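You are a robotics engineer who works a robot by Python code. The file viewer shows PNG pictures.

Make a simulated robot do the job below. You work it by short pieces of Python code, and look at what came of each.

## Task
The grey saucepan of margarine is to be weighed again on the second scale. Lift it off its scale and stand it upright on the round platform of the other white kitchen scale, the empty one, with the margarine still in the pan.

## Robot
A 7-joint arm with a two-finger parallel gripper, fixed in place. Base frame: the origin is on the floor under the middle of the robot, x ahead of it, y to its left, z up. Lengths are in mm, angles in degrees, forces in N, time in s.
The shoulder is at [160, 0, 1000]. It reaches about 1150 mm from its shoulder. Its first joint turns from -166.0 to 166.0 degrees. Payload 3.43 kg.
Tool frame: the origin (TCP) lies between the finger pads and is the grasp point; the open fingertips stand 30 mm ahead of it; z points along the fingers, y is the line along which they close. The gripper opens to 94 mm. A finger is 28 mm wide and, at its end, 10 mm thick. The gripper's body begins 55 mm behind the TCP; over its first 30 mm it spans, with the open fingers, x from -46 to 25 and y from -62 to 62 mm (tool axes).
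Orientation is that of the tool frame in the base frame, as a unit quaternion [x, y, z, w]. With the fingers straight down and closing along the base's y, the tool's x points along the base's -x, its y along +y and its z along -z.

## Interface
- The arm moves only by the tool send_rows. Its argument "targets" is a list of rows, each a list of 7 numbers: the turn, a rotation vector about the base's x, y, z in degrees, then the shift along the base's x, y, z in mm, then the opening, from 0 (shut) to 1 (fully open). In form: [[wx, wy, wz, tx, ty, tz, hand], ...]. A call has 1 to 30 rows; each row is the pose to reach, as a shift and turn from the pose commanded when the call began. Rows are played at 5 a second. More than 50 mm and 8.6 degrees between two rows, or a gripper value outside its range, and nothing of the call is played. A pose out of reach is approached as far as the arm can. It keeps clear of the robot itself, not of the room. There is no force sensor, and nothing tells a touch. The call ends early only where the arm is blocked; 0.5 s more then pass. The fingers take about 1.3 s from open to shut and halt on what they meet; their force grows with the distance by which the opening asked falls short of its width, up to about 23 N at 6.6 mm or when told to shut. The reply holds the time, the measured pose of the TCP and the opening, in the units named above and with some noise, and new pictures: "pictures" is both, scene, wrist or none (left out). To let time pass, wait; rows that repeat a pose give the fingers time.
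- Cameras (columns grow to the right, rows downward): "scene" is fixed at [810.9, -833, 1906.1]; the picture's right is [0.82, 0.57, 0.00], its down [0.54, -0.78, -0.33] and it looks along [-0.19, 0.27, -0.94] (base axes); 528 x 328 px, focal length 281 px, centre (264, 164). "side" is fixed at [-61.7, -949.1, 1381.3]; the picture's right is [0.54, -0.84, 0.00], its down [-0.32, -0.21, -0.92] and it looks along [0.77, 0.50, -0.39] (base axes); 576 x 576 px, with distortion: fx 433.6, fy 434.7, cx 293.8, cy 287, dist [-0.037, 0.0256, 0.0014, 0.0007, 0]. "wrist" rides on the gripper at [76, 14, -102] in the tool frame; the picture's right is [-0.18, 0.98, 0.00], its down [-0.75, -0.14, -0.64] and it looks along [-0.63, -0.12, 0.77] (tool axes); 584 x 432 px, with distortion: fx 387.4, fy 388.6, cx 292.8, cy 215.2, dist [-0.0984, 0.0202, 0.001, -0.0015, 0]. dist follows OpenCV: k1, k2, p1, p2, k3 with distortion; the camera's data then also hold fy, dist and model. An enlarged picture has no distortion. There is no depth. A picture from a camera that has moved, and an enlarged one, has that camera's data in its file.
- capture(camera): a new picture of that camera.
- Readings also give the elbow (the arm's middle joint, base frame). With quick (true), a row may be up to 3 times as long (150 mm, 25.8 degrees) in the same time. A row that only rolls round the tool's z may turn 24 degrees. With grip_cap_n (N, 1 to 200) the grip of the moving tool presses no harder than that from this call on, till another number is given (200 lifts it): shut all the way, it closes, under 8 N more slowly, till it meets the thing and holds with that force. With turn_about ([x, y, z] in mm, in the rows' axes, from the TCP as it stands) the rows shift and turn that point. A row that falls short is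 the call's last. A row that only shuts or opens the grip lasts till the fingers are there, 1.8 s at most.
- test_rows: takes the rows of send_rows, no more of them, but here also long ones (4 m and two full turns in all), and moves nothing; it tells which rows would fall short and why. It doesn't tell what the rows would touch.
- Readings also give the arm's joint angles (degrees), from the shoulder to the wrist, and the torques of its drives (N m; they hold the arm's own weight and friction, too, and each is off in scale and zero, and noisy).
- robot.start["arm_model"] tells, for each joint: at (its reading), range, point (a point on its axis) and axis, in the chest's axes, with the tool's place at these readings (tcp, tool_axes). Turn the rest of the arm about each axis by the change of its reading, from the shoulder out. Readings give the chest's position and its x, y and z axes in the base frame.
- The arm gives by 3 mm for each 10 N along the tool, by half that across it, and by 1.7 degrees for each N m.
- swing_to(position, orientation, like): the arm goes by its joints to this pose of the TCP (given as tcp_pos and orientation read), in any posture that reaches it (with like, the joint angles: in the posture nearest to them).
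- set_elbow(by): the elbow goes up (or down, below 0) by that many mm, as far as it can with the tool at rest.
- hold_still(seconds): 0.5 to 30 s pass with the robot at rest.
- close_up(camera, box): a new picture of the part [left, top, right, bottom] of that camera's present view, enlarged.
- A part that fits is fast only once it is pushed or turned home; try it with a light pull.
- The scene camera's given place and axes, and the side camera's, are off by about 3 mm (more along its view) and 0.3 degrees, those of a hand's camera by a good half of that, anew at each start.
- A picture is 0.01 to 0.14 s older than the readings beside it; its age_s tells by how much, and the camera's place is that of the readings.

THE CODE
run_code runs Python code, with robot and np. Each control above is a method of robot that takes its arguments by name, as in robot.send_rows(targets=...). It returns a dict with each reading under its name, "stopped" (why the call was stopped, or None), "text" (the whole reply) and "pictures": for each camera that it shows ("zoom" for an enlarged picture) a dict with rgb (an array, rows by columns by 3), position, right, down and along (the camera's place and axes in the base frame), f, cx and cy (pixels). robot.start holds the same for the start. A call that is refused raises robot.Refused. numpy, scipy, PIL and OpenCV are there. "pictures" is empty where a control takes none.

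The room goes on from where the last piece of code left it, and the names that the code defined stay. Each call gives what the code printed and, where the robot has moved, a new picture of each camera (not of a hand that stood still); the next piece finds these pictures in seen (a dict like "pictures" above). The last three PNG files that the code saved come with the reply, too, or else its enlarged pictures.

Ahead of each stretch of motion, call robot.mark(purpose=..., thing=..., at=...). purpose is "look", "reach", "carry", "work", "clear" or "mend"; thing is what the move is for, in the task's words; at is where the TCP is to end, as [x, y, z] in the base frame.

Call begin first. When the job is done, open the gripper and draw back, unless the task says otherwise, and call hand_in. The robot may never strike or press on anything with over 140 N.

Request:
begin()

```text
The code runs in /workdir/runs/start0.
clock: 0.0
tcp_pos: [270.0, -426.6, 1182.7]
orientation: [0.001, 1.0, 0.0, 0.0]
finger_gap: 94.2
joint angles: [74.2, -3.8, -1.2, 113.8, -0.1, 69.9, -75.4]
joint torques: [0.01, -11.86, -1.56, -12.2, -0.15, -0.1, 0.0]
elbow: [162.6, -10.6, 1501.0]
chest position: [159.2, -0.7, 998.1]
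chest axes: [[1.0, 0.0, -0.0003], [0.0, 1.0, 0.0], [0.0003, 0.0, 1.0]]
at 0 s; pictures: scene, wrist, side
```

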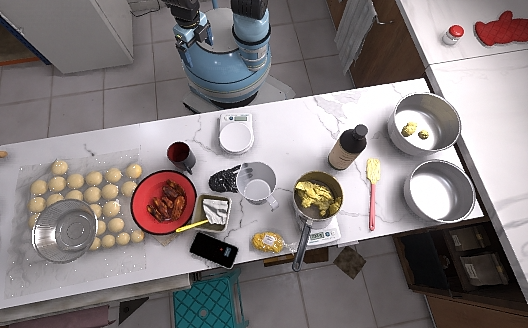

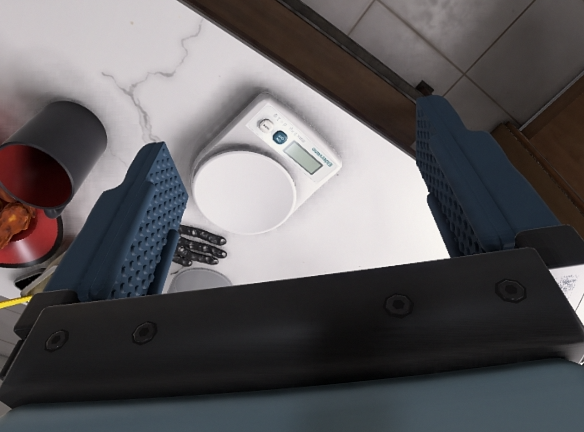

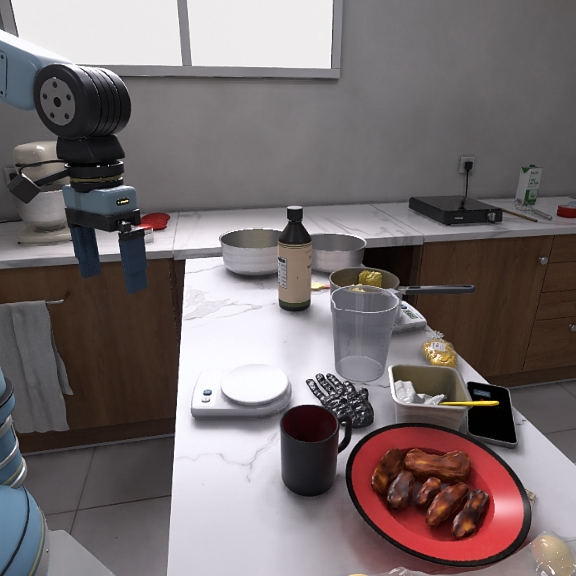

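```python
from PIL import Image
print(robot.start.keys())
print(robot.start['arm_model'])
for k,p in robot.start['pictures'].items():
    print(k,{a:b for a,b in p.items() if a!='rgb'})
Z={}
Z['s1']=robot.close_up(camera='scene',box=[270,160,370,280])['pictures']['zoom']
Z['d1']=robot.close_up(camera='side',box=[320,240,490,350])['pictures']['zoom']
Z['s2']=robot.close_up(camera='scene',box=[200,100,300,220])['pictures']['zoom']
for k,p in Z.items():
    print(k,p['rgb'].shape,{a:b for a,b in p.items() if a!='rgb'})
    Image.fromarray(p['rgb']).save(k+'.png')
```

```text
dict_keys(['stopped', 'text', 'clock', 'tcp_pos', 'orientation', 'finger_gap', 'joint angles', 'joint torques', 'elbow', 'chest position', 'chest axes', 'pictures', 'arm_model'])
{'at': [74.24, -3.75, -1.17, 113.8, -0.08, 69.95, -75.37], 'range': [[-164.0, 164.0], [-84.0, 118.0], [-147.0, 147.0], [2.0, 147.0], [-164.0, 164.0], [-115.0, 115.0], [-172.0, 172.0]], 'point': [[-0.3, 0.0, -158.5], [-0.3, 0.0, 1.5], [-3.0, 9.4, 150.7], [1.4, -10.0, 501.5], [38.6, -152.8, 493.3], [109.9, -425.8, 390.3], [109.9, -425.8, 320.3]], 'axis': [[0.0003, 0.0, -1.0], [0.9624, 0.2717, 0.0003], [-0.0181, 0.063, 0.9979], [0.9677, 0.2519, 0.0017], [0.2372, -0.909, -0.3428], [0.9676, 0.2524, 0.0003], [0.0003, -0.0001, -1.0]], 'slides': [False, False, False, False, False, False, False], 'tcp': [109.9, -425.8, 185.3], 'tool_axes': [[-1.0, 0.0001, -0.0003], [0.0001, 1.0, -0.0001], [0.0003, -0.0001, -1.0]]}
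scene {'position': array([ 810.9, -833. , 1906.1]), 'right': array([0.8233, 0.5675, 0.    ]), 'down': array([ 0.5359, -0.7774, -0.3293]), 'along': array([-0.1869,  0.2711, -0.9442]), 'f': 281.0, 'cx': 264.0, 'cy': 164.0, 'age_s': 0.03}
wrist {'position': array([ 194.4, -412. , 1284.4]), 'right': array([0.1848, 0.9828, 0.001 ]), 'down': array([ 0.753 , -0.1422,  0.6425]), 'along': array([ 0.6316, -0.1179, -0.7663]), 'f': 387.4, 'cx': 292.8, 'cy': 215.2, 'fy': 388.6, 'dist': array([-0.0984,  0.0202,  0.001 , -0.0015,  0.    ]), 'model': 'radial', 'age_s': 0.048}
side {'position': array([ -61.7, -949.1, 1381.3]), 'right': array([ 0.5444, -0.8388,  0.    ]), 'down': array([-0.3243, -0.2105, -0.9222]), 'along': array([ 0.7736,  0.502 , -0.3866]), 'f': 433.6, 'cx': 293.8, 'cy': 287.0, 'fy': 434.7, 'dist': array([-0.037 ,  0.0256,  0.0014,  0.0007,  0.    ]), 'model': 'radial', 'age_s': 0.037}
s1 (328, 528, 3) {'position': array([ 810.9, -833. , 1906.1]), 'right': array([0.8233, 0.5675, 0.    ]), 'down': array([ 0.5359, -0.7774, -0.3293]), 'along': array([-0.1869,  0.2711, -0.9442]), 'f': 768.1, 'cx': 110.9, 'cy': 10.9, 'age_s': 0.03}
d1 (576, 576, 3) {'position': array([ -61.7, -949.1, 1381.3]), 'right': array([ 0.5444, -0.8388,  0.    ]), 'down': array([-0.3243, -0.2105, -0.9222]), 'along': array([ 0.7736,  0.502 , -0.3866]), 'f': 1458.6, 'cx': -88.2, 'cy': 261.4, 'age_s': 0.037}
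s2 (328, 528, 3) {'position': array([ 810.9, -833. , 1906.1]), 'right': array([0.8233, 0.5675, 0.    ]), 'down': array([ 0.5359, -0.7774, -0.3293]), 'along': array([-0.1869,  0.2711, -0.9442]), 'f': 768.1, 'cx': 302.3, 'cy': 174.9, 'age_s': 0.03}
at 0 s; pictures: s1.png, d1.png, s2.png
```

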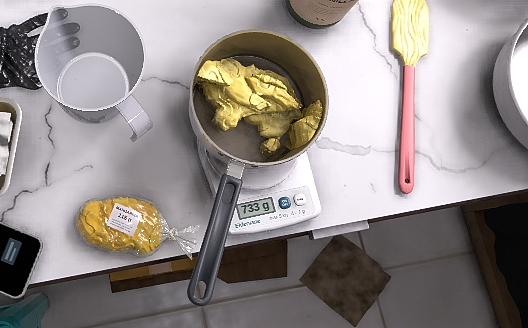

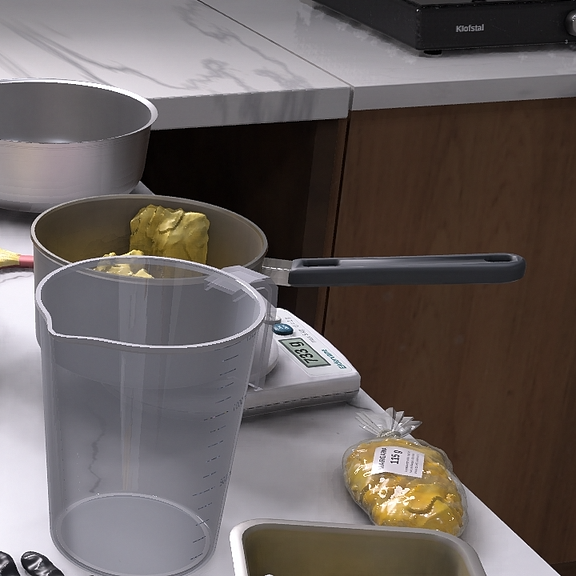

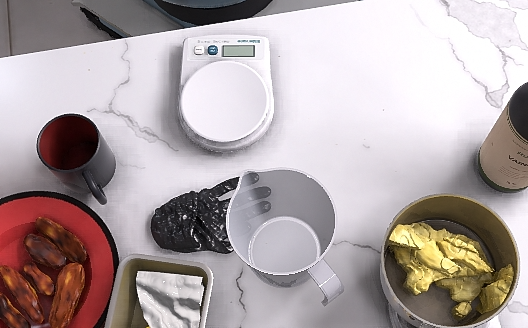

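```python
import cv2
def zoom(cam,box,name,up=2):
    p=robot.close_up(camera=cam,box=box)['pictures']['zoom']
    Z[name]=p
    im=Image.fromarray(p['rgb']); im=im.resize((im.width*up,im.height*up),Image.LANCZOS); im.save(name+'.png')
    print(name,p['rgb'].shape,p['f'],p['cx'],p['cy'])
    return p
zoom('scene',[275,165,365,225],'s3')
zoom('scene',[265,215,355,275],'s4')
zoom('side',[322,250,422,350],'d2')
```

```text
s3 (328, 528, 3) 1536.3 -42.1 -5.5
s4 (328, 528, 3) 1536.3 12.5 -278.8
d2 (576, 576, 3) 2488.2 -161.8 213.7
at 0 s; pictures: s3.png, s4.png, d2.png
```

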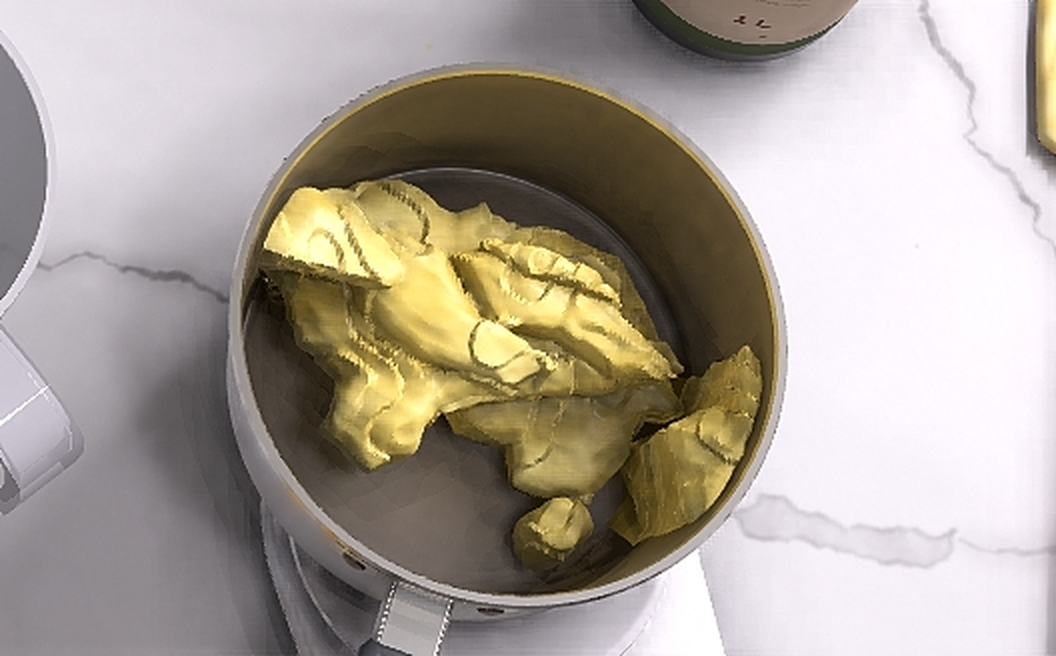

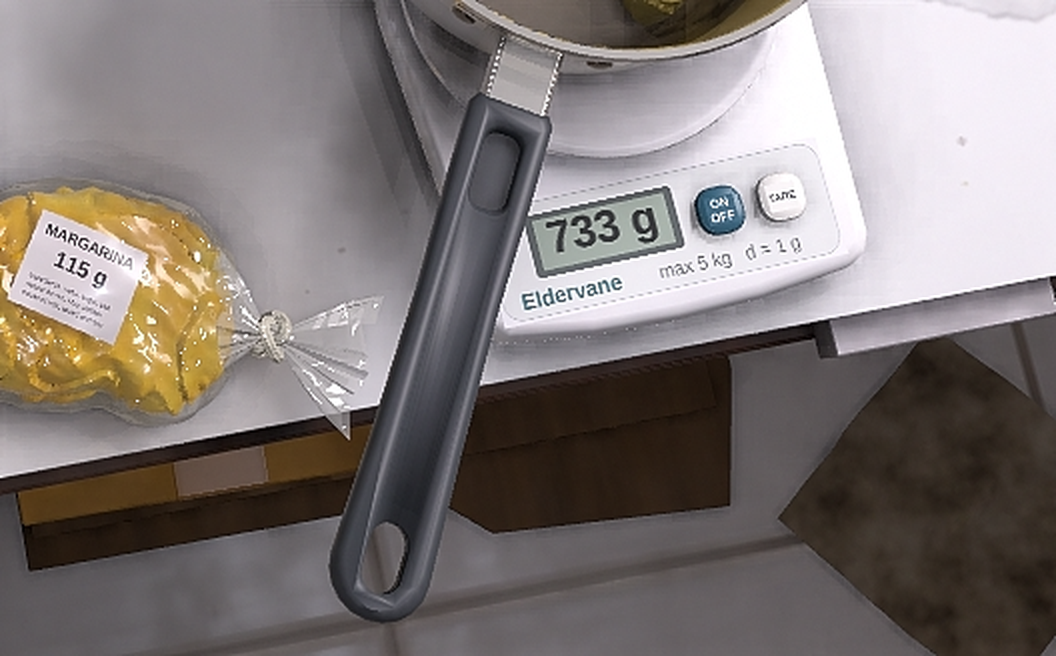

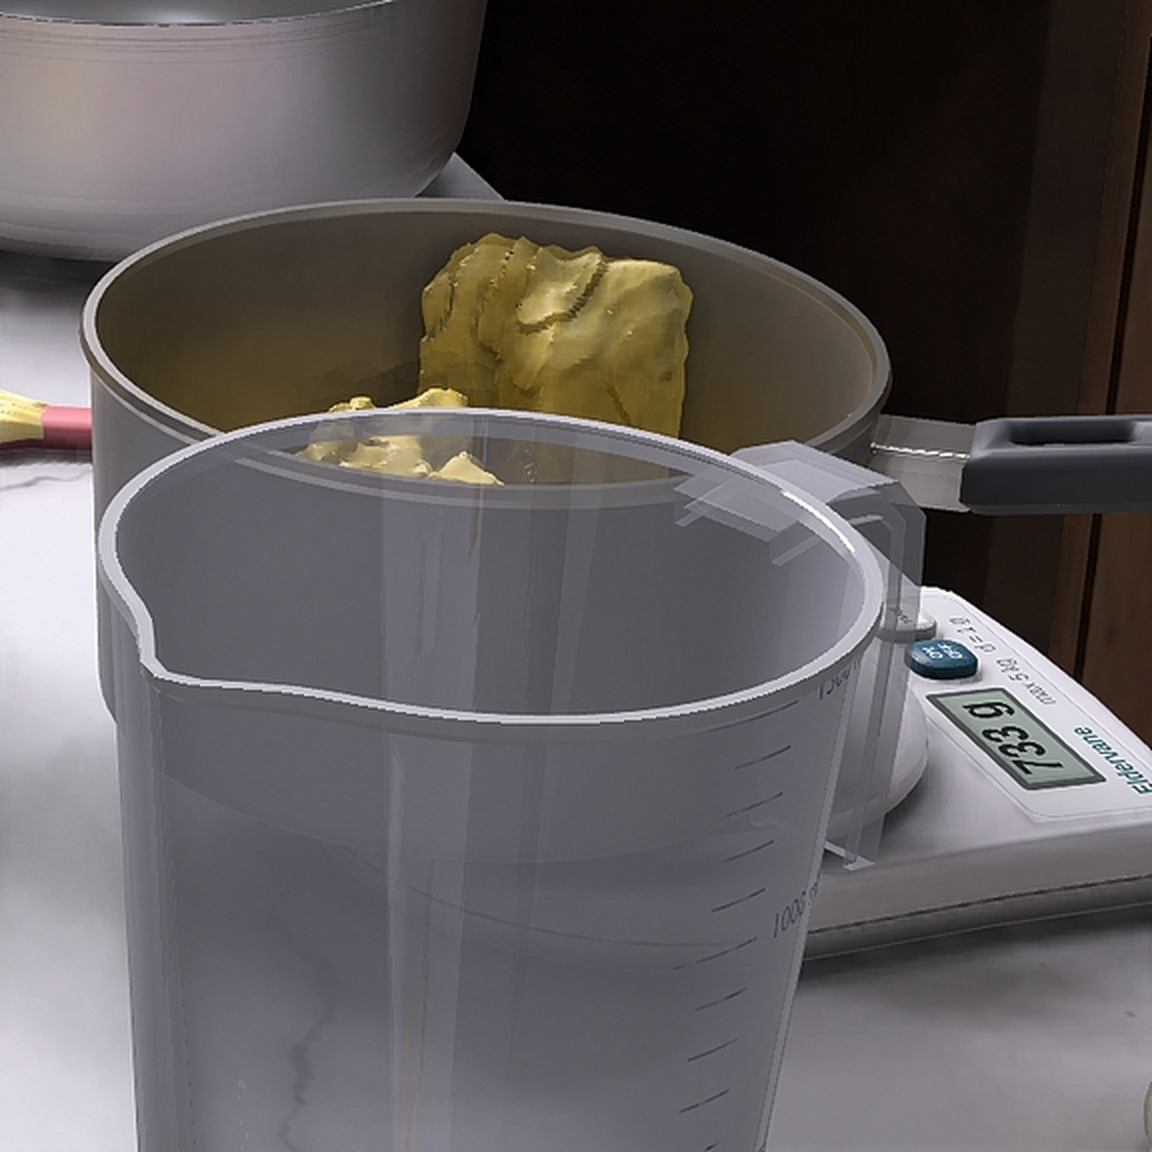

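```python
zoom('scene',[195,105,285,165],'s5')
zoom('side',[185,335,305,455],'d3')
zoom('side',[385,240,485,340],'d4')
```

```text
s5 (328, 528, 3) 1536.3 395.2 322.5
d3 (576, 576, 3) 2069.0 522.6 -228.3
d4 (576, 576, 3) 2471.8 -520.5 271.5
at 0 s; pictures: s5.png, d3.png, d4.png
```

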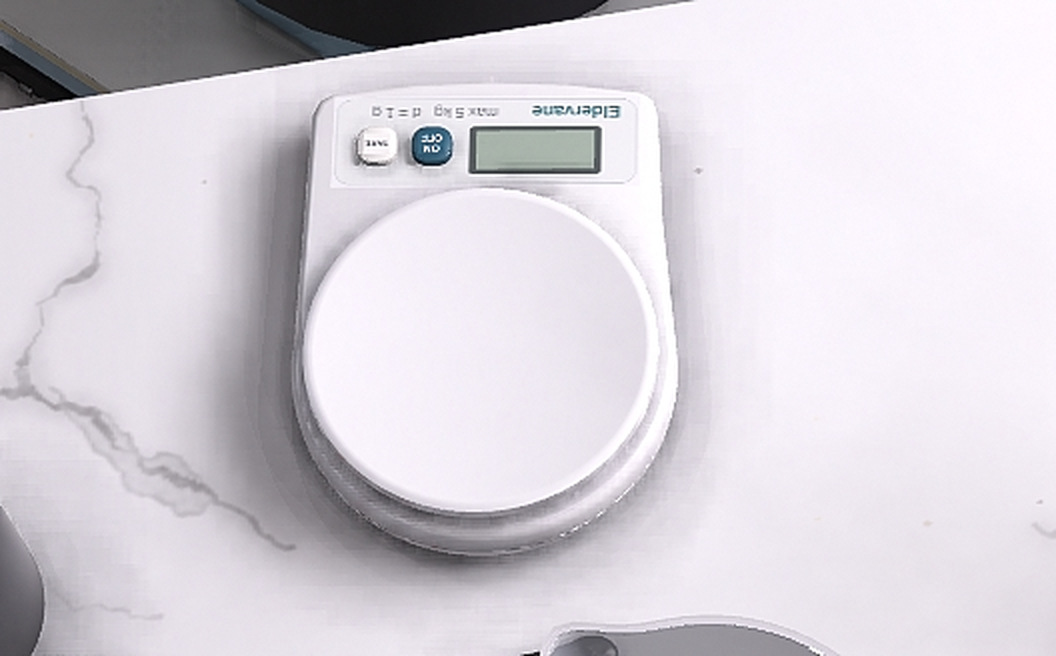

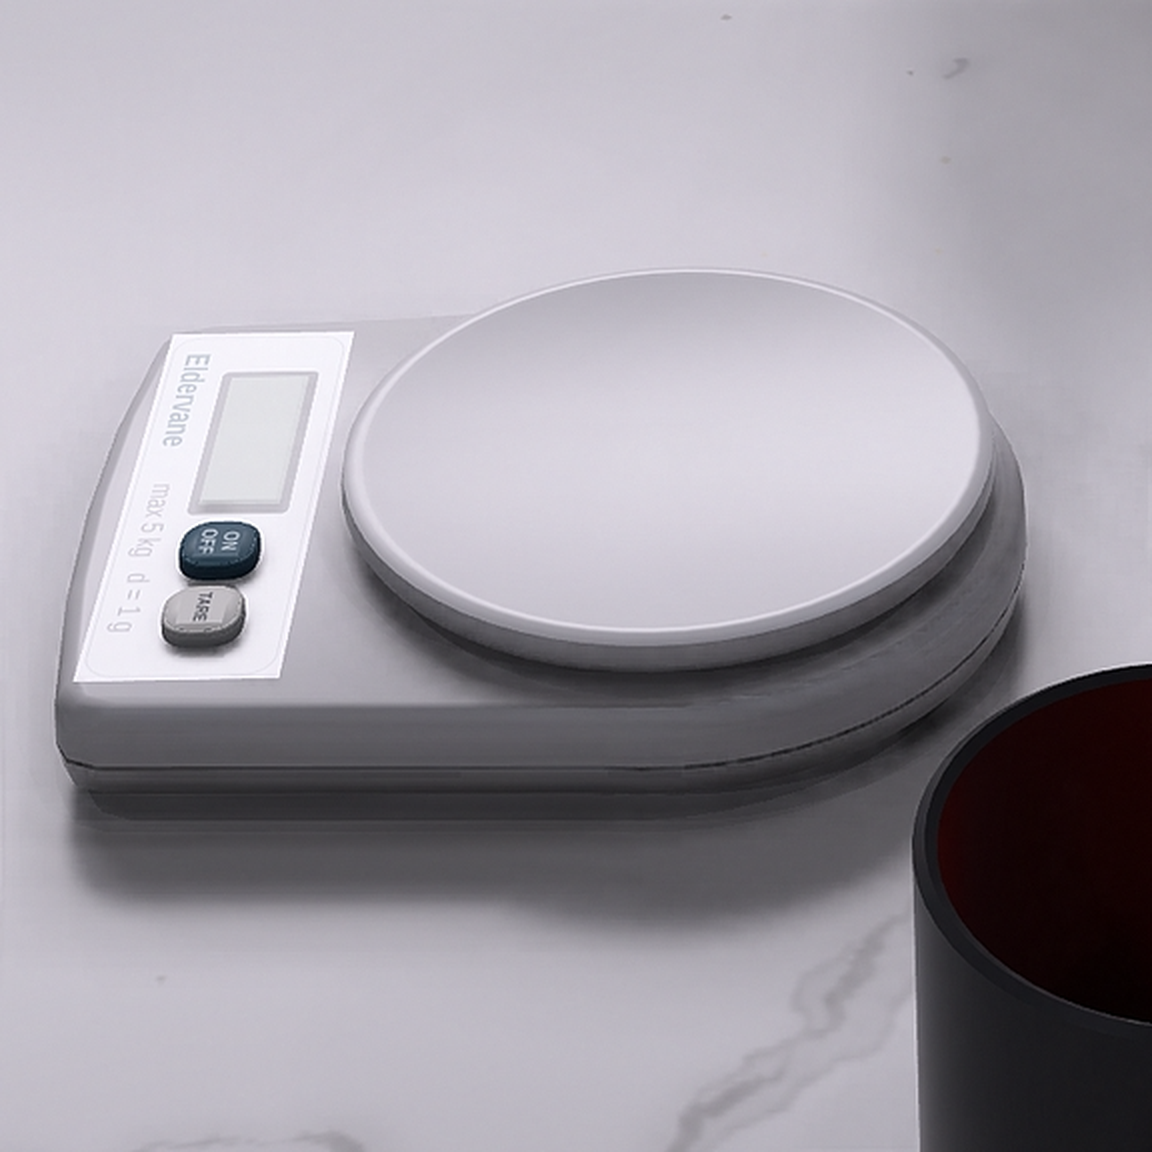

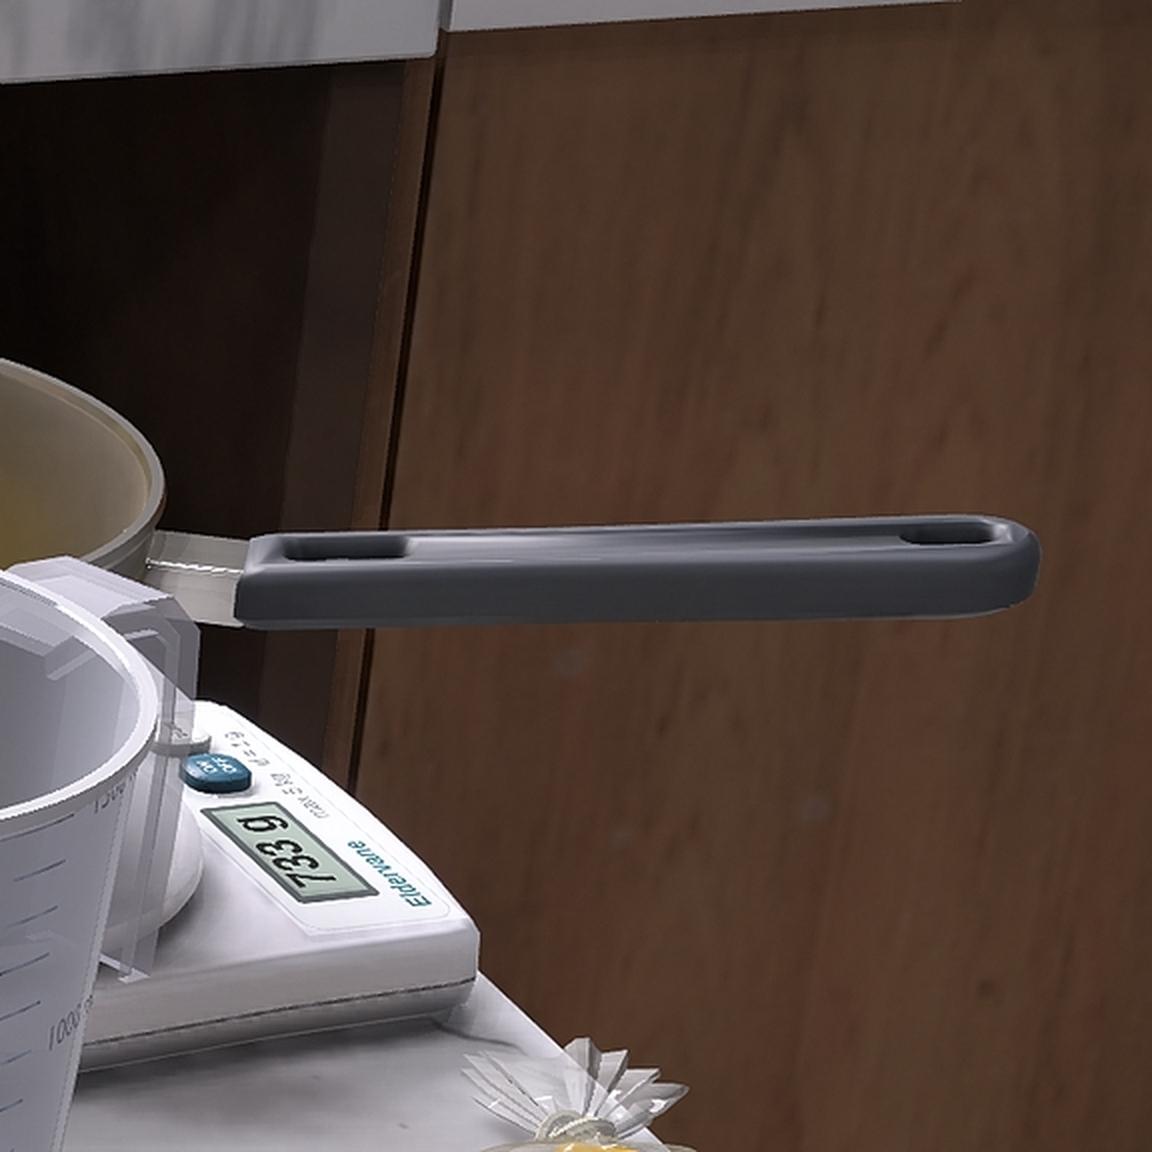

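```python
from scipy.optimize import least_squares
from scipy.spatial.transform import Rotation as Rot
np.set_printoptions(precision=1,suppress=True)
def ray(p,u,v,up=1):
    u=(u+0.5)/up-0.5; v=(v+0.5)/up-0.5
    x=(u-p['cx'])/p['f']; y=(v-p['cy'])/p.get('fy',p['f'])
    if 'dist' in p and p['dist'] is not None:
        K=np.array([[p['f'],0,p['cx']],[0,p.get('fy',p['f']),p['cy']],[0,0,1]])
        x,y=cv2.undistortPoints(np.array([[[u,v]]],float),K,np.array(p['dist']))[0,0]
    d=x*p['right']+y*p['down']+p['along']
    return np.array(p['position']),d/np.linalg.norm(d)
def onz(r,z):
    o,d=r; return o+d*(z-o[2])/d[2]
def tri(*rs):
    A=0;b=0
    for o,d in rs:
        M=np.eye(3)-np.outer(d,d);A=A+M;b=b+M@o
    X=np.linalg.solve(A,b)
    return X,[round(float(np.linalg.norm(np.cross(X-o,d))),1) for o,d in rs]
def proj(p,X,up=1):
    X=np.atleast_2d(X)-p['position']
    c=np.stack([X@p['right'],X@p['down'],X@p['along']],1)
    K=np.array([[p['f'],0,p['cx']],[0,p.get('fy',p['f']),p['cy']],[0,0,1]])
    uv=cv2.projectPoints(c.astype(float),np.zeros(3),np.zeros(3),K,np.array(p.get('dist',np.zeros(5)),float))[0][:,0]
    return (uv+0.5)*up-0.5
def fitc(rs,x0):
    def f(x): return [np.linalg.norm(onz(r,x[2])[:2]-x[:2])-x[3] for r in rs]
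    s=least_squares(f,x0); return s.x,np.round(s.fun,1)
rim_s=[(500,62),(400,77),(300,145),(229,300),(240,390),(300,505),(400,579),(530,606),(650,578),(745,488),(787,345),(755,220),(660,112)]
rim_d=[(79,335),(110,268),(200,224),(400,198),(600,211),(750,250),(860,315),(892,375),(860,428),(140,407),(600,492)]
rs=[ray(Z['s3'],*q,2) for q in rim_s]+[ray(Z['d2'],*q,2) for q in rim_d]
print('rim',fitc(rs,[850,-500,1000,80]))
pl_s=[(490,187),(400,212),(330,278),(304,360),(330,442),(400,497),(475,513),(560,492),(630,430),(657,345),(630,258),(570,206)]
pl_d=[(343,475),(380,380),(470,315),(600,274),(700,266),(850,293),(950,355),(993,440),(950,545),(800,622),(640,645),(480,616),(380,553)]
rs=[ray(Z['s5'],*q,2) for q in pl_s]+[ray(Z['d3'],*q,2) for q in pl_d]
print('plat',fitc(rs,[500,-500,900,60]))
print('onoff2',tri(ray(Z['s5'],432,144,2),ray(Z['d3'],220,543,2)))
print('tare2',tri(ray(Z['s5'],376,144,2),ray(Z['d3'],204,608,2)))
print('onoff1',tri(ray(Z['s4'],720,208,2),ray(Z['d4'],216,767,2)))
print('handle root',tri(ray(Z['s4'],512,108,2),ray(Z['d4'],250,553,2)))
print('recess',tri(ray(Z['s4'],494,172,2),ray(Z['d4'],348,546,2)))
print('hole',tri(ray(Z['s4'],383,556,2),ray(Z['d4'],948,532,2)))
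print('bracket L',tri(ray(Z['s4'],503,38,2),ray(Z['d4'],148,563,2)))
print('bracket L2',tri(ray(Z['s4'],487,93,2),ray(Z['d4'],243,571,2)))
print('bracket R',tri(ray(Z['s4'],560,55,2),ray(Z['d4'],158,531,2)))
print('bracket R2',tri(ray(Z['s4'],546,115,2),ray(Z['d4'],250,540,2)))
S=robot.start['pictures']
print('bottle top',tri(ray(S['scene'],361,130),ray(S['side'],294.5,208)))
print('jug spout',tri(ray(Z['s5'],556,636,2),ray(Z['d2'],150,668,2)))
print('counter speck',tri(ray(Z['s5'],204,182,2),ray(Z['d3'],160,978,2)))
print('counter speck',tri(ray(Z['s5'],698,171,2),ray(Z['d3'],726,17,2)))
print('mug top',tri(ray(S['scene'],178,152),ray(S['side'],309,423)))
```

```text
rim (array([ 839.7, -561.4,  997.1,   83.9]), array([ 2.1,  1.7,  0.1,  0. , -1.1, -1.2, -2. , -2.3, -1.4, -1.4,  0.6,
        1.9,  3. , -2.4, -2.3, -1.3, -1.2,  0.6,  1. ,  1.2,  2.7,  3.3,
       -1.5,  0.1]))
plat (array([ 461. , -520. ,  911.1,   62.5]), array([ 3.9,  1.6, -0.2, -0.3, -1. , -2.1, -2. , -2. , -1.3,  0.5,  2.4,
        3.8, -2.5, -2.2, -2.1, -1.3, -0.5,  0.2,  1. ,  2.8,  4. ,  1.5,
        0.1, -1.7, -2.5]))
onoff2 (array([ 396.2, -463.1,  905.9]), [2.7, 2.7])
tare2 (array([ 379.6, -474.8,  906.4]), [2.7, 2.7])
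onoff1 (array([ 941.1, -634.3,  902.8]), [2.6, 2.6])
handle root (array([ 865.1, -660.8,  988.1]), [2.0, 2.0])
recess (array([ 870. , -679.7,  992.1]), [1.5, 1.5])
hole (array([ 898. , -787.9, 1009.8]), [1.7, 1.7])
bracket L (array([ 852.2, -644.3,  986.6]), [1.7, 1.7])
bracket L2 (array([ 856.9, -661.7,  987.4]), [2.6, 2.6])
bracket R (array([ 868.8, -639.6,  987. ]), [2.3, 2.3])
bracket R2 (array([ 874.5, -657.1,  987. ]), [2.5, 2.5])
bottle top (array([ 839.1, -364. , 1145.9]), [2.5, 2.5])
jug spout (array([ 580. , -622. , 1039.7]), [0.4, 0.4])
counter speck (array([ 324.8, -514.2,  880.1]), [2.4, 2.4])
counter speck (array([ 516.6, -469.8,  977.2]), [25.2, 25.2])
mug top (array([ 350.8, -704.4,  977.9]), [1.8, 1.8])
at 0 s; pictures: none, as the robot has not moved
```

```python
zoom('wrist',[170,80,360,245],'w1')
zoom('wrist',[20,120,260,310],'w2')
zoom('side',[40,170,180,310],'d5')
print({a:b for a,b in Z['w1'].items() if a!='rgb'})
```

```text
w1 (436, 584, 3) 1007.3 366.0 358.4
w2 (436, 584, 3) 847.6 641.9 219.2
d5 (576, 576, 3) 1745.8 1035.4 480.1
{'position': array([ 194.4, -412. , 1284.4]), 'right': array([0.2, 1. , 0. ]), 'down': array([ 0.8, -0.1,  0.6]), 'along': array([ 0.6, -0.1, -0.8]), 'f': 1007.3, 'cx': 366.0, 'cy': 358.4, 'age_s': 0.048}
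at 0 s; pictures: w1.png, w2.png, d5.png
```

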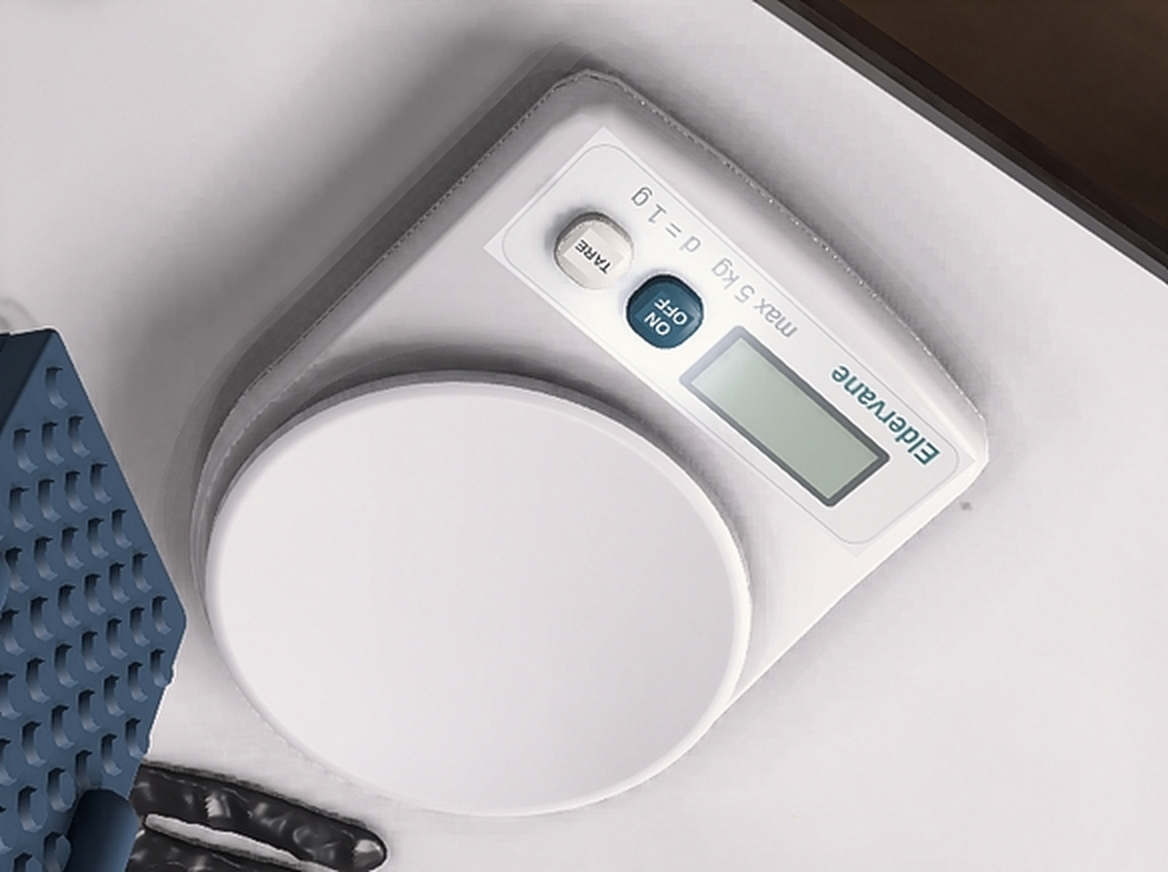

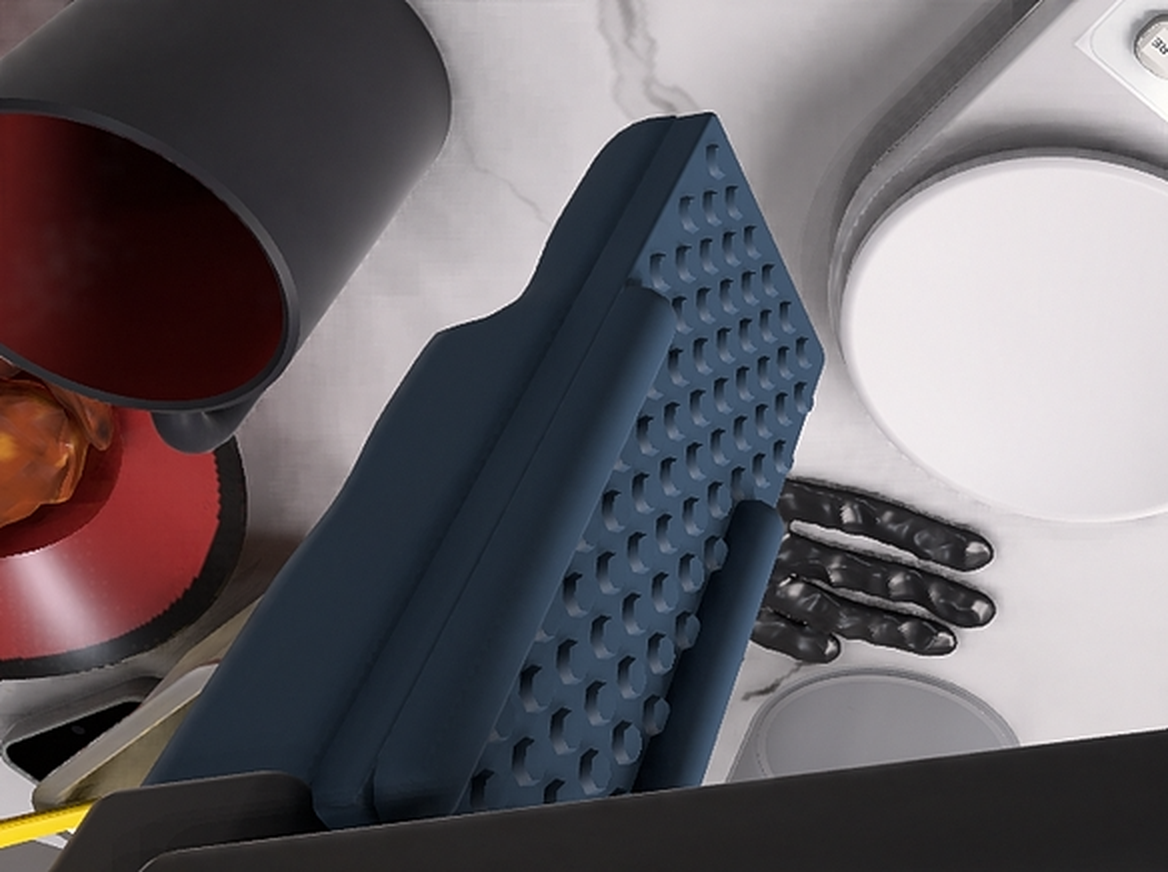

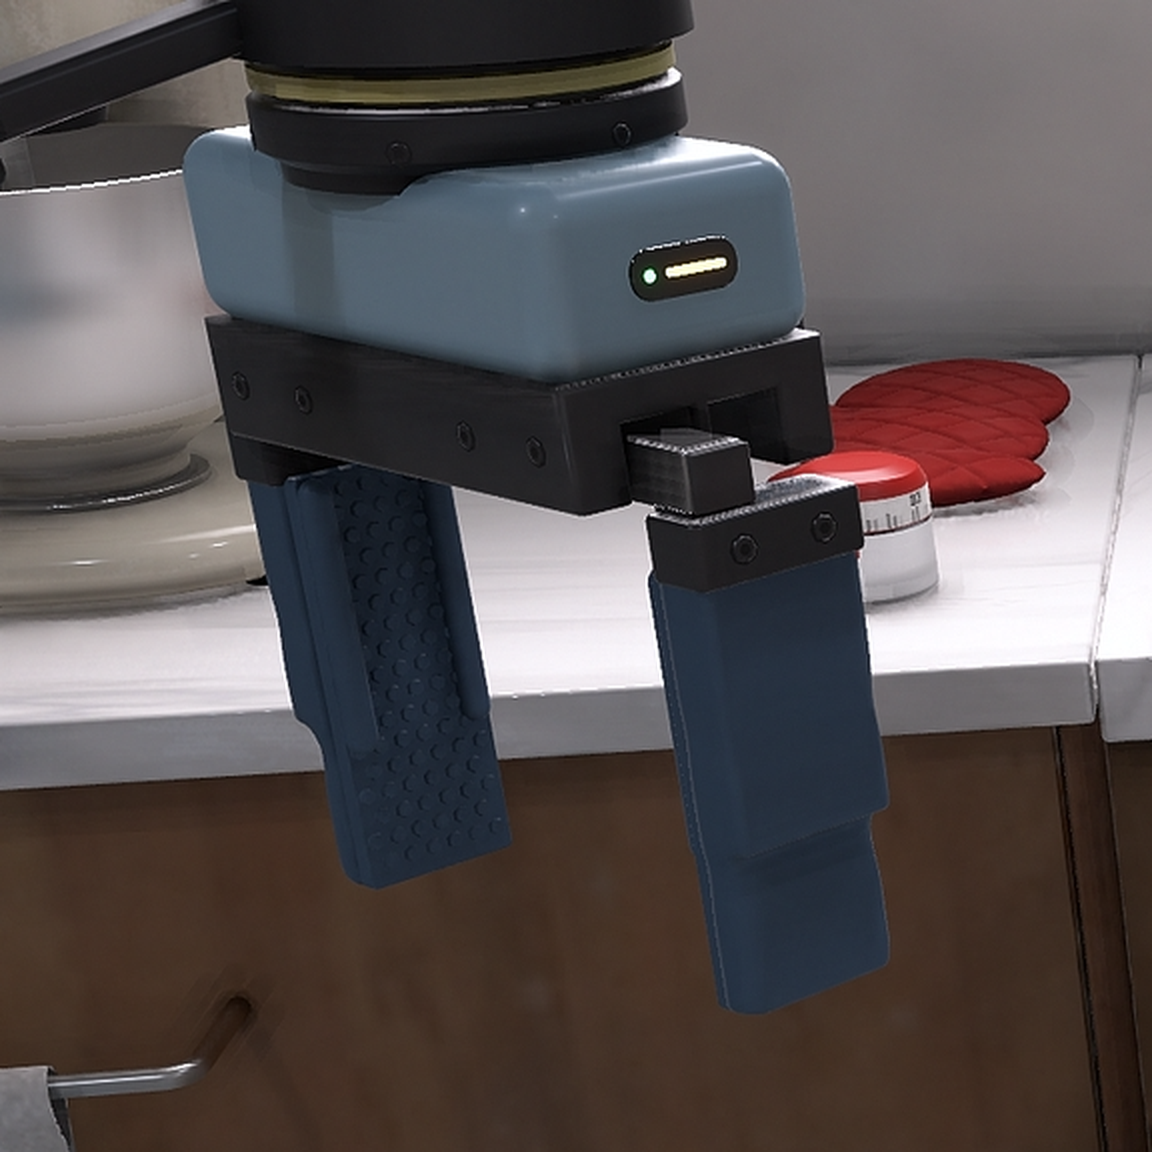

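```python
pl_w=[(206,590),(232,495),(320,415),(450,381),(580,398),(690,470),(750,600),(715,722),(620,795),(510,816),(380,790),(260,708)]
W=[ray(Z['w1'],*q,2) for q in pl_w]; Sx=[ray(Z['s5'],*q,2) for q in pl_s]; D=[ray(Z['d3'],*q,2) for q in pl_d]
for n,rs in dict(ws=W+Sx,wd=W+D,all=W+Sx+D).items(): print(n,fitc(rs,[460,-520,911,62]))
for n,rs in dict(w=W,s=Sx,d=D).items():
    s=least_squares(lambda x:[np.linalg.norm(onz(r,911)[:2]-x[:2])-x[2] for r in rs],[460,-520,62]); print(n,s.x,s.fun)
print('onoff2',tri(ray(Z['s5'],432,144,2),ray(Z['d3'],220,543,2),ray(Z['w1'],665,314,2)))
print('speck',tri(ray(Z['s5'],698,171,2),ray(Z['w1'],965,506,2)))
for n,rs in dict(s=[ray(Z['s3'],*q,2) for q in rim_s],d=[ray(Z['d2'],*q,2) for q in rim_d]).items():
    s=least_squares(lambda x:[np.linalg.norm(onz(r,997)[:2]-x[:2])-x[2] for r in rs],[840,-560,82]); print('rim',n,s.x,s.fun)
print('marg left peak',tri(ray(Z['s3'],305,195,2),ray(Z['d2'],465,455,2)))
print('marg ridge',tri(ray(Z['s3'],545,258,2),ray(Z['d2'],355,402,2)))
print('marg circ',tri(ray(Z['s3'],505,355,2),ray(Z['d2'],445,395,2)))
# top-down rectified view of pan at several heights
def ortho(p,c,z,half=130,sc=4):
    g=np.arange(-half,half,1/sc)
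    X,Y=np.meshgrid(c[0]+g,c[1]-g)
    uv=proj(p,np.stack([X.ravel(),Y.ravel(),np.full(X.size,z)],1)).reshape(*X.shape,2).astype(np.float32)
    im=cv2.remap(p['rgb'],uv[...,0],uv[...,1],cv2.INTER_CUBIC)
    return im
im=ortho(Z['s3'],[840,-561],930,110,4).copy()
cv2.circle(im,(440,440),80*4,(255,0,0),1)
for a in range(-180,180,30):
    q=(int(440+95*4*np.cos(np.radians(a))),int(440-95*4*np.sin(np.radians(a))))
    cv2.putText(im,str(a),(q[0]-15,q[1]),0,0.6,(255,0,0),2)
Image.fromarray(im).save('o.png')
# jug rim
jug_s=[(100,4),(140,40),(144,65),(125,98),(90,110),(55,95),(36,60)]
jug_d=[(100,530),(160,455),(300,415),(450,407),(650,425),(800,490),(882,590),(820,675),(560,722),(400,710)]
print('jug',fitc([ray(Z['s1'],*q) for q in jug_s]+[ray(Z['d2'],*q,2) for q in jug_d],[630,-640,1040,60]))
print('jug handle',onz(ray(Z['s1'],147,128),1030))
```

```text
ws (array([ 460.2, -519. ,  913.3,   62.5]), array([ 1.7,  0.8,  0.1, -0.1,  0.5, -0.6, -1.9, -1.4, -0.2, -0. , -0.6,
        0.4,  1.5, -0.8, -1.8, -0.7, -0.2, -0.4,  0.1, -0. , -0. ,  0.6,
        1.3,  1.8]))
wd (array([ 462.7, -521.2,  910. ,   62.7]), array([ 0.9,  0.4,  0.3,  0.7,  1.7,  1. , -0.3, -0.2,  0.4, -0.1, -1.2,
       -0.5, -0.6, -0. , -0. ,  0.2,  0.3, -0.3, -0.5,  0.6,  1.6, -0.4,
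       -0.9, -1.6, -1.4]))
all (array([ 461. , -520.2,  911.4,   62.5]), array([ 1.2,  0.3, -0.3, -0.2,  0.7,  0.1, -0.8, -0.2,  0.8,  0.7, -0.3,
        0.1,  3.9,  1.5, -0.4, -0.6, -1.3, -2.4, -2.2, -2.1, -1.2,  0.7,
        2.6,  3.9, -2.4, -2.2, -2.1, -1.4, -0.7, -0.1,  0.7,  2.5,  3.8,
        1.4,  0.2, -1.7, -2.4]))
w [ 461.3 -520.6   62.8] [ 0.8 -0.  -0.5 -0.3  0.8  0.2 -0.7 -0.2  0.7  0.4 -0.7 -0.3]
s [ 459.9 -517.4   62.8] [ 0.9 -0.8 -1.3  0.2  0.7  0.3  0.4 -0.2 -0.7 -0.5  0.1  0.8]
d [ 462.2 -522.4   62.3] [ 0.3  0.6  0.3  0.2  0.1 -0.7 -1.   0.2  1.6 -0.1 -0.2 -0.8 -0.5]
onoff2 (array([ 395.8, -463.4,  905.9]), [2.9, 2.6, 0.7])
speck (array([ 472.6, -405.6,  881.5]), [1.5, 1.5])
rim s [ 839.  -559.2   83.9] [-0.2 -0.1 -0.9  0.4 -0.1  0.6  0.2 -0.3  0.1 -0.8 -0.1  0.3  0.8]
rim d [ 840.6 -563.5   83.8] [-0.2 -0.   0.6 -0.3  0.2 -0.3 -0.9  0.4  1.2  0.1 -0.8]
marg left peak (array([ 771.2, -576.4, 1003.7]), [15.0, 15.0])
marg ridge (array([ 839.2, -532.4,  977.1]), [4.2, 4.2])
marg circ (array([ 842.5, -559.3,  980.7]), [3.3, 3.3])
jug (array([ 651.6, -646. , 1038.9,   64.4]), array([ 3.5, -1.2, -0.1, -1. , -2.3, -4.9, -1.7, -1.6, -0.3, -0.9, -1. ,
        3.2,  1. ,  2.6,  3.6,  1. , -0. ]))
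jug handle [ 752.3 -675.1 1030. ]
at 0 s; pictures: o.png
```

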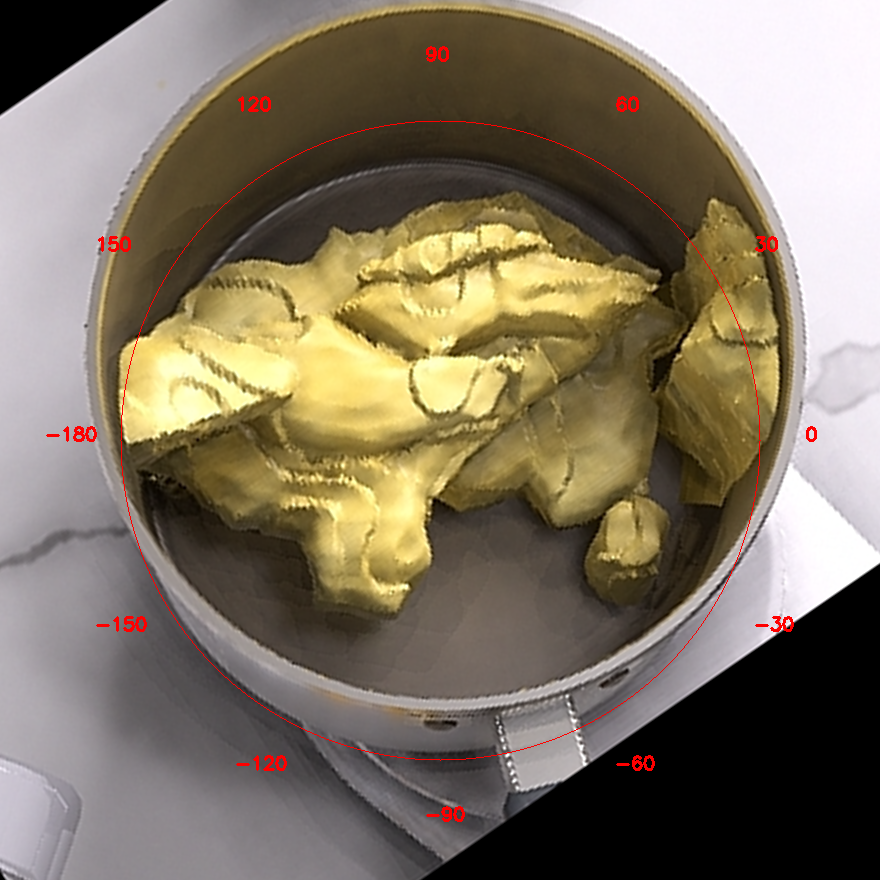

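```python
def Rz(a): return Rot.from_euler('z',a,degrees=True)
R0=Rot.from_quat([0,1,0,0])
cmd={'p':np.array(robot.start['tcp_pos'],float),'R':R0}
def mkrows(poses):
    return [[*(R*cmd['R'].inv()).as_rotvec(degrees=True).tolist(),*(np.array(p)-cmd['p']).tolist(),float(h)] for p,R,h in poses]
def play(poses,**kw):
    r=robot.send_rows(targets=mkrows(poses),**kw)
    cmd['p']=np.array(poses[-1][0],float); cmd['R']=poses[-1][1]
    print(r['text']); return r
def ease(n,a=0.3):
    t=np.linspace(0,1,1001); v=np.minimum(1,np.minimum(t,1-t)/a); v=np.sin(v*np.pi/2)**2*0.85+0.15*v
    s=np.cumsum(v); s=(s-s[0])/(s[-1]-s[0]); return np.interp(np.arange(1,n+1)/n,t,s)
def bez(P,n,a=0.3):
    P=np.array(P,float); u=np.linspace(0,1,400)
    from math import comb
    k=len(P)-1
    C=sum(comb(k,i)*(u**i*(1-u)**(k-i))[:,None]*P[i] for i in range(k+1))
    L=np.r_[0,np.cumsum(np.linalg.norm(np.diff(C,axis=0),axis=1))]
    s=ease(n,a)
    return np.stack([np.interp(s*L[-1],L,C[:,j]) for j in range(3)],1),s
C=np.array([840.,-561.5]); th=123
er=np.array([np.cos(np.radians(th)),np.sin(np.radians(th))])
G=C+81*er; Rg=Rz(th-90)*R0
print(G, Rg.as_matrix().round(2).tolist())
b=np.array([839,-364])-G; print('bottle in tool', Rg.inv().apply([*b,0]))
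hov=np.array([*G,1060])
pts,s=bez([cmd['p'],[520,-460,1183],[G[0]-10,G[1],1170],hov],18)
app=[(p,Rz((th-90)*si)*R0,1-0.7*si) for p,si in zip(pts,s)]
print(np.linalg.norm(np.diff(np.vstack([cmd['p'],pts]),axis=0),axis=1))
T=np.array([461.3,-520.4])+81*er
print(robot.test_rows(targets=mkrows(app+[([*G,970],Rg,0.3),([*G,1170],Rg,0),([*T,1170],Rg,0),([*T,970],Rg,0)]))['text'])
```

```text
[ 795.9 -493.6] [[-0.84, -0.54, 0.0], [-0.54, 0.84, 0.0], [-0.0, 0.0, -1.0]]
bottle in tool [-106.7   85.2    0. ]
[ 1.7  9.1 20.4 32.4 41.6 45.3 45.4 45.4 45.4 45.4 45.4 45.4 45.2 41.3
 32.  20.1  8.9  1.7]
every row is in reach
at 0 s; pictures: scene, wrist, side
```

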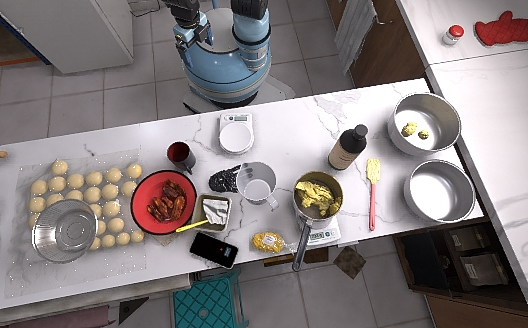

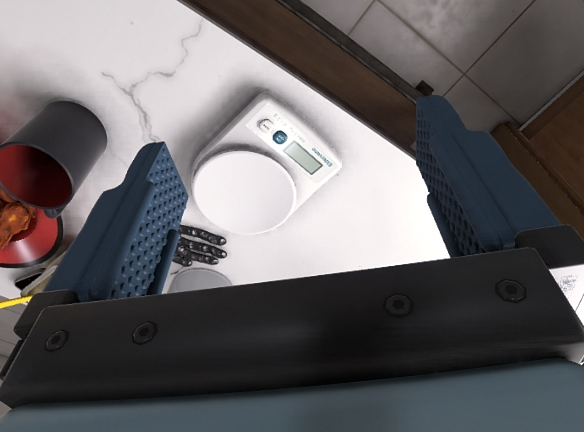

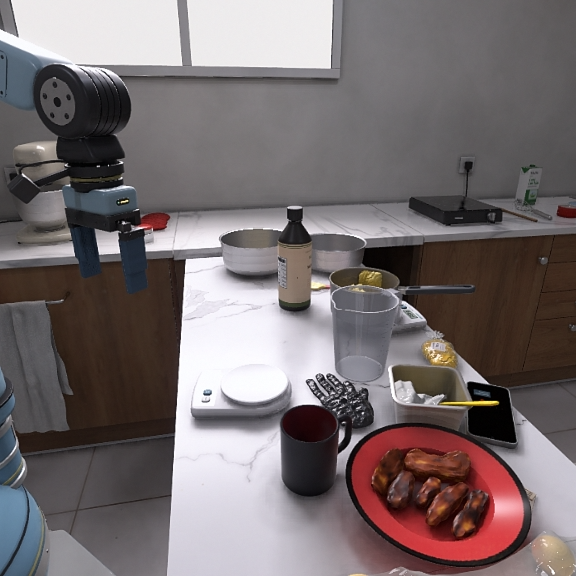

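```python
robot.mark(purpose='reach',thing='grey saucepan of margarine',at=[float(G[0]),float(G[1]),972])
r=play(app)
zoom('wrist',[0,0,584,432],'w3')
zoom('side',[270,170,430,330],'d6')
```

```text
clock: 4.7
tcp_pos: [797.8, -493.4, 1060.9]
orientation: [-0.283, 0.959, 0.001, -0.003]
finger_gap: 29.0
joint angles: [44.8, 43.0, 13.9, 62.4, -9.8, 75.8, -65.0]
joint torques: [0.04, -40.78, 1.1, -11.52, -0.07, -0.12, 0.0]
elbow: [431.1, -251.5, 1334.5]
joints allow a turn about the tool's z of: [260.0, -120.0]
chest position: [159.6, -0.8, 998.0]
chest axes: [[1.0, 0.0, -0.0006], [0.0, 1.0, 0.0001], [0.0006, -0.0001, 1.0]]
w3 (436, 584, 3) 355.8 291.2 218.0
d6 (576, 576, 3) 1552.2 85.6 421.4
at 5 s; pictures: scene, wrist, side, w3.png, d6.png
```

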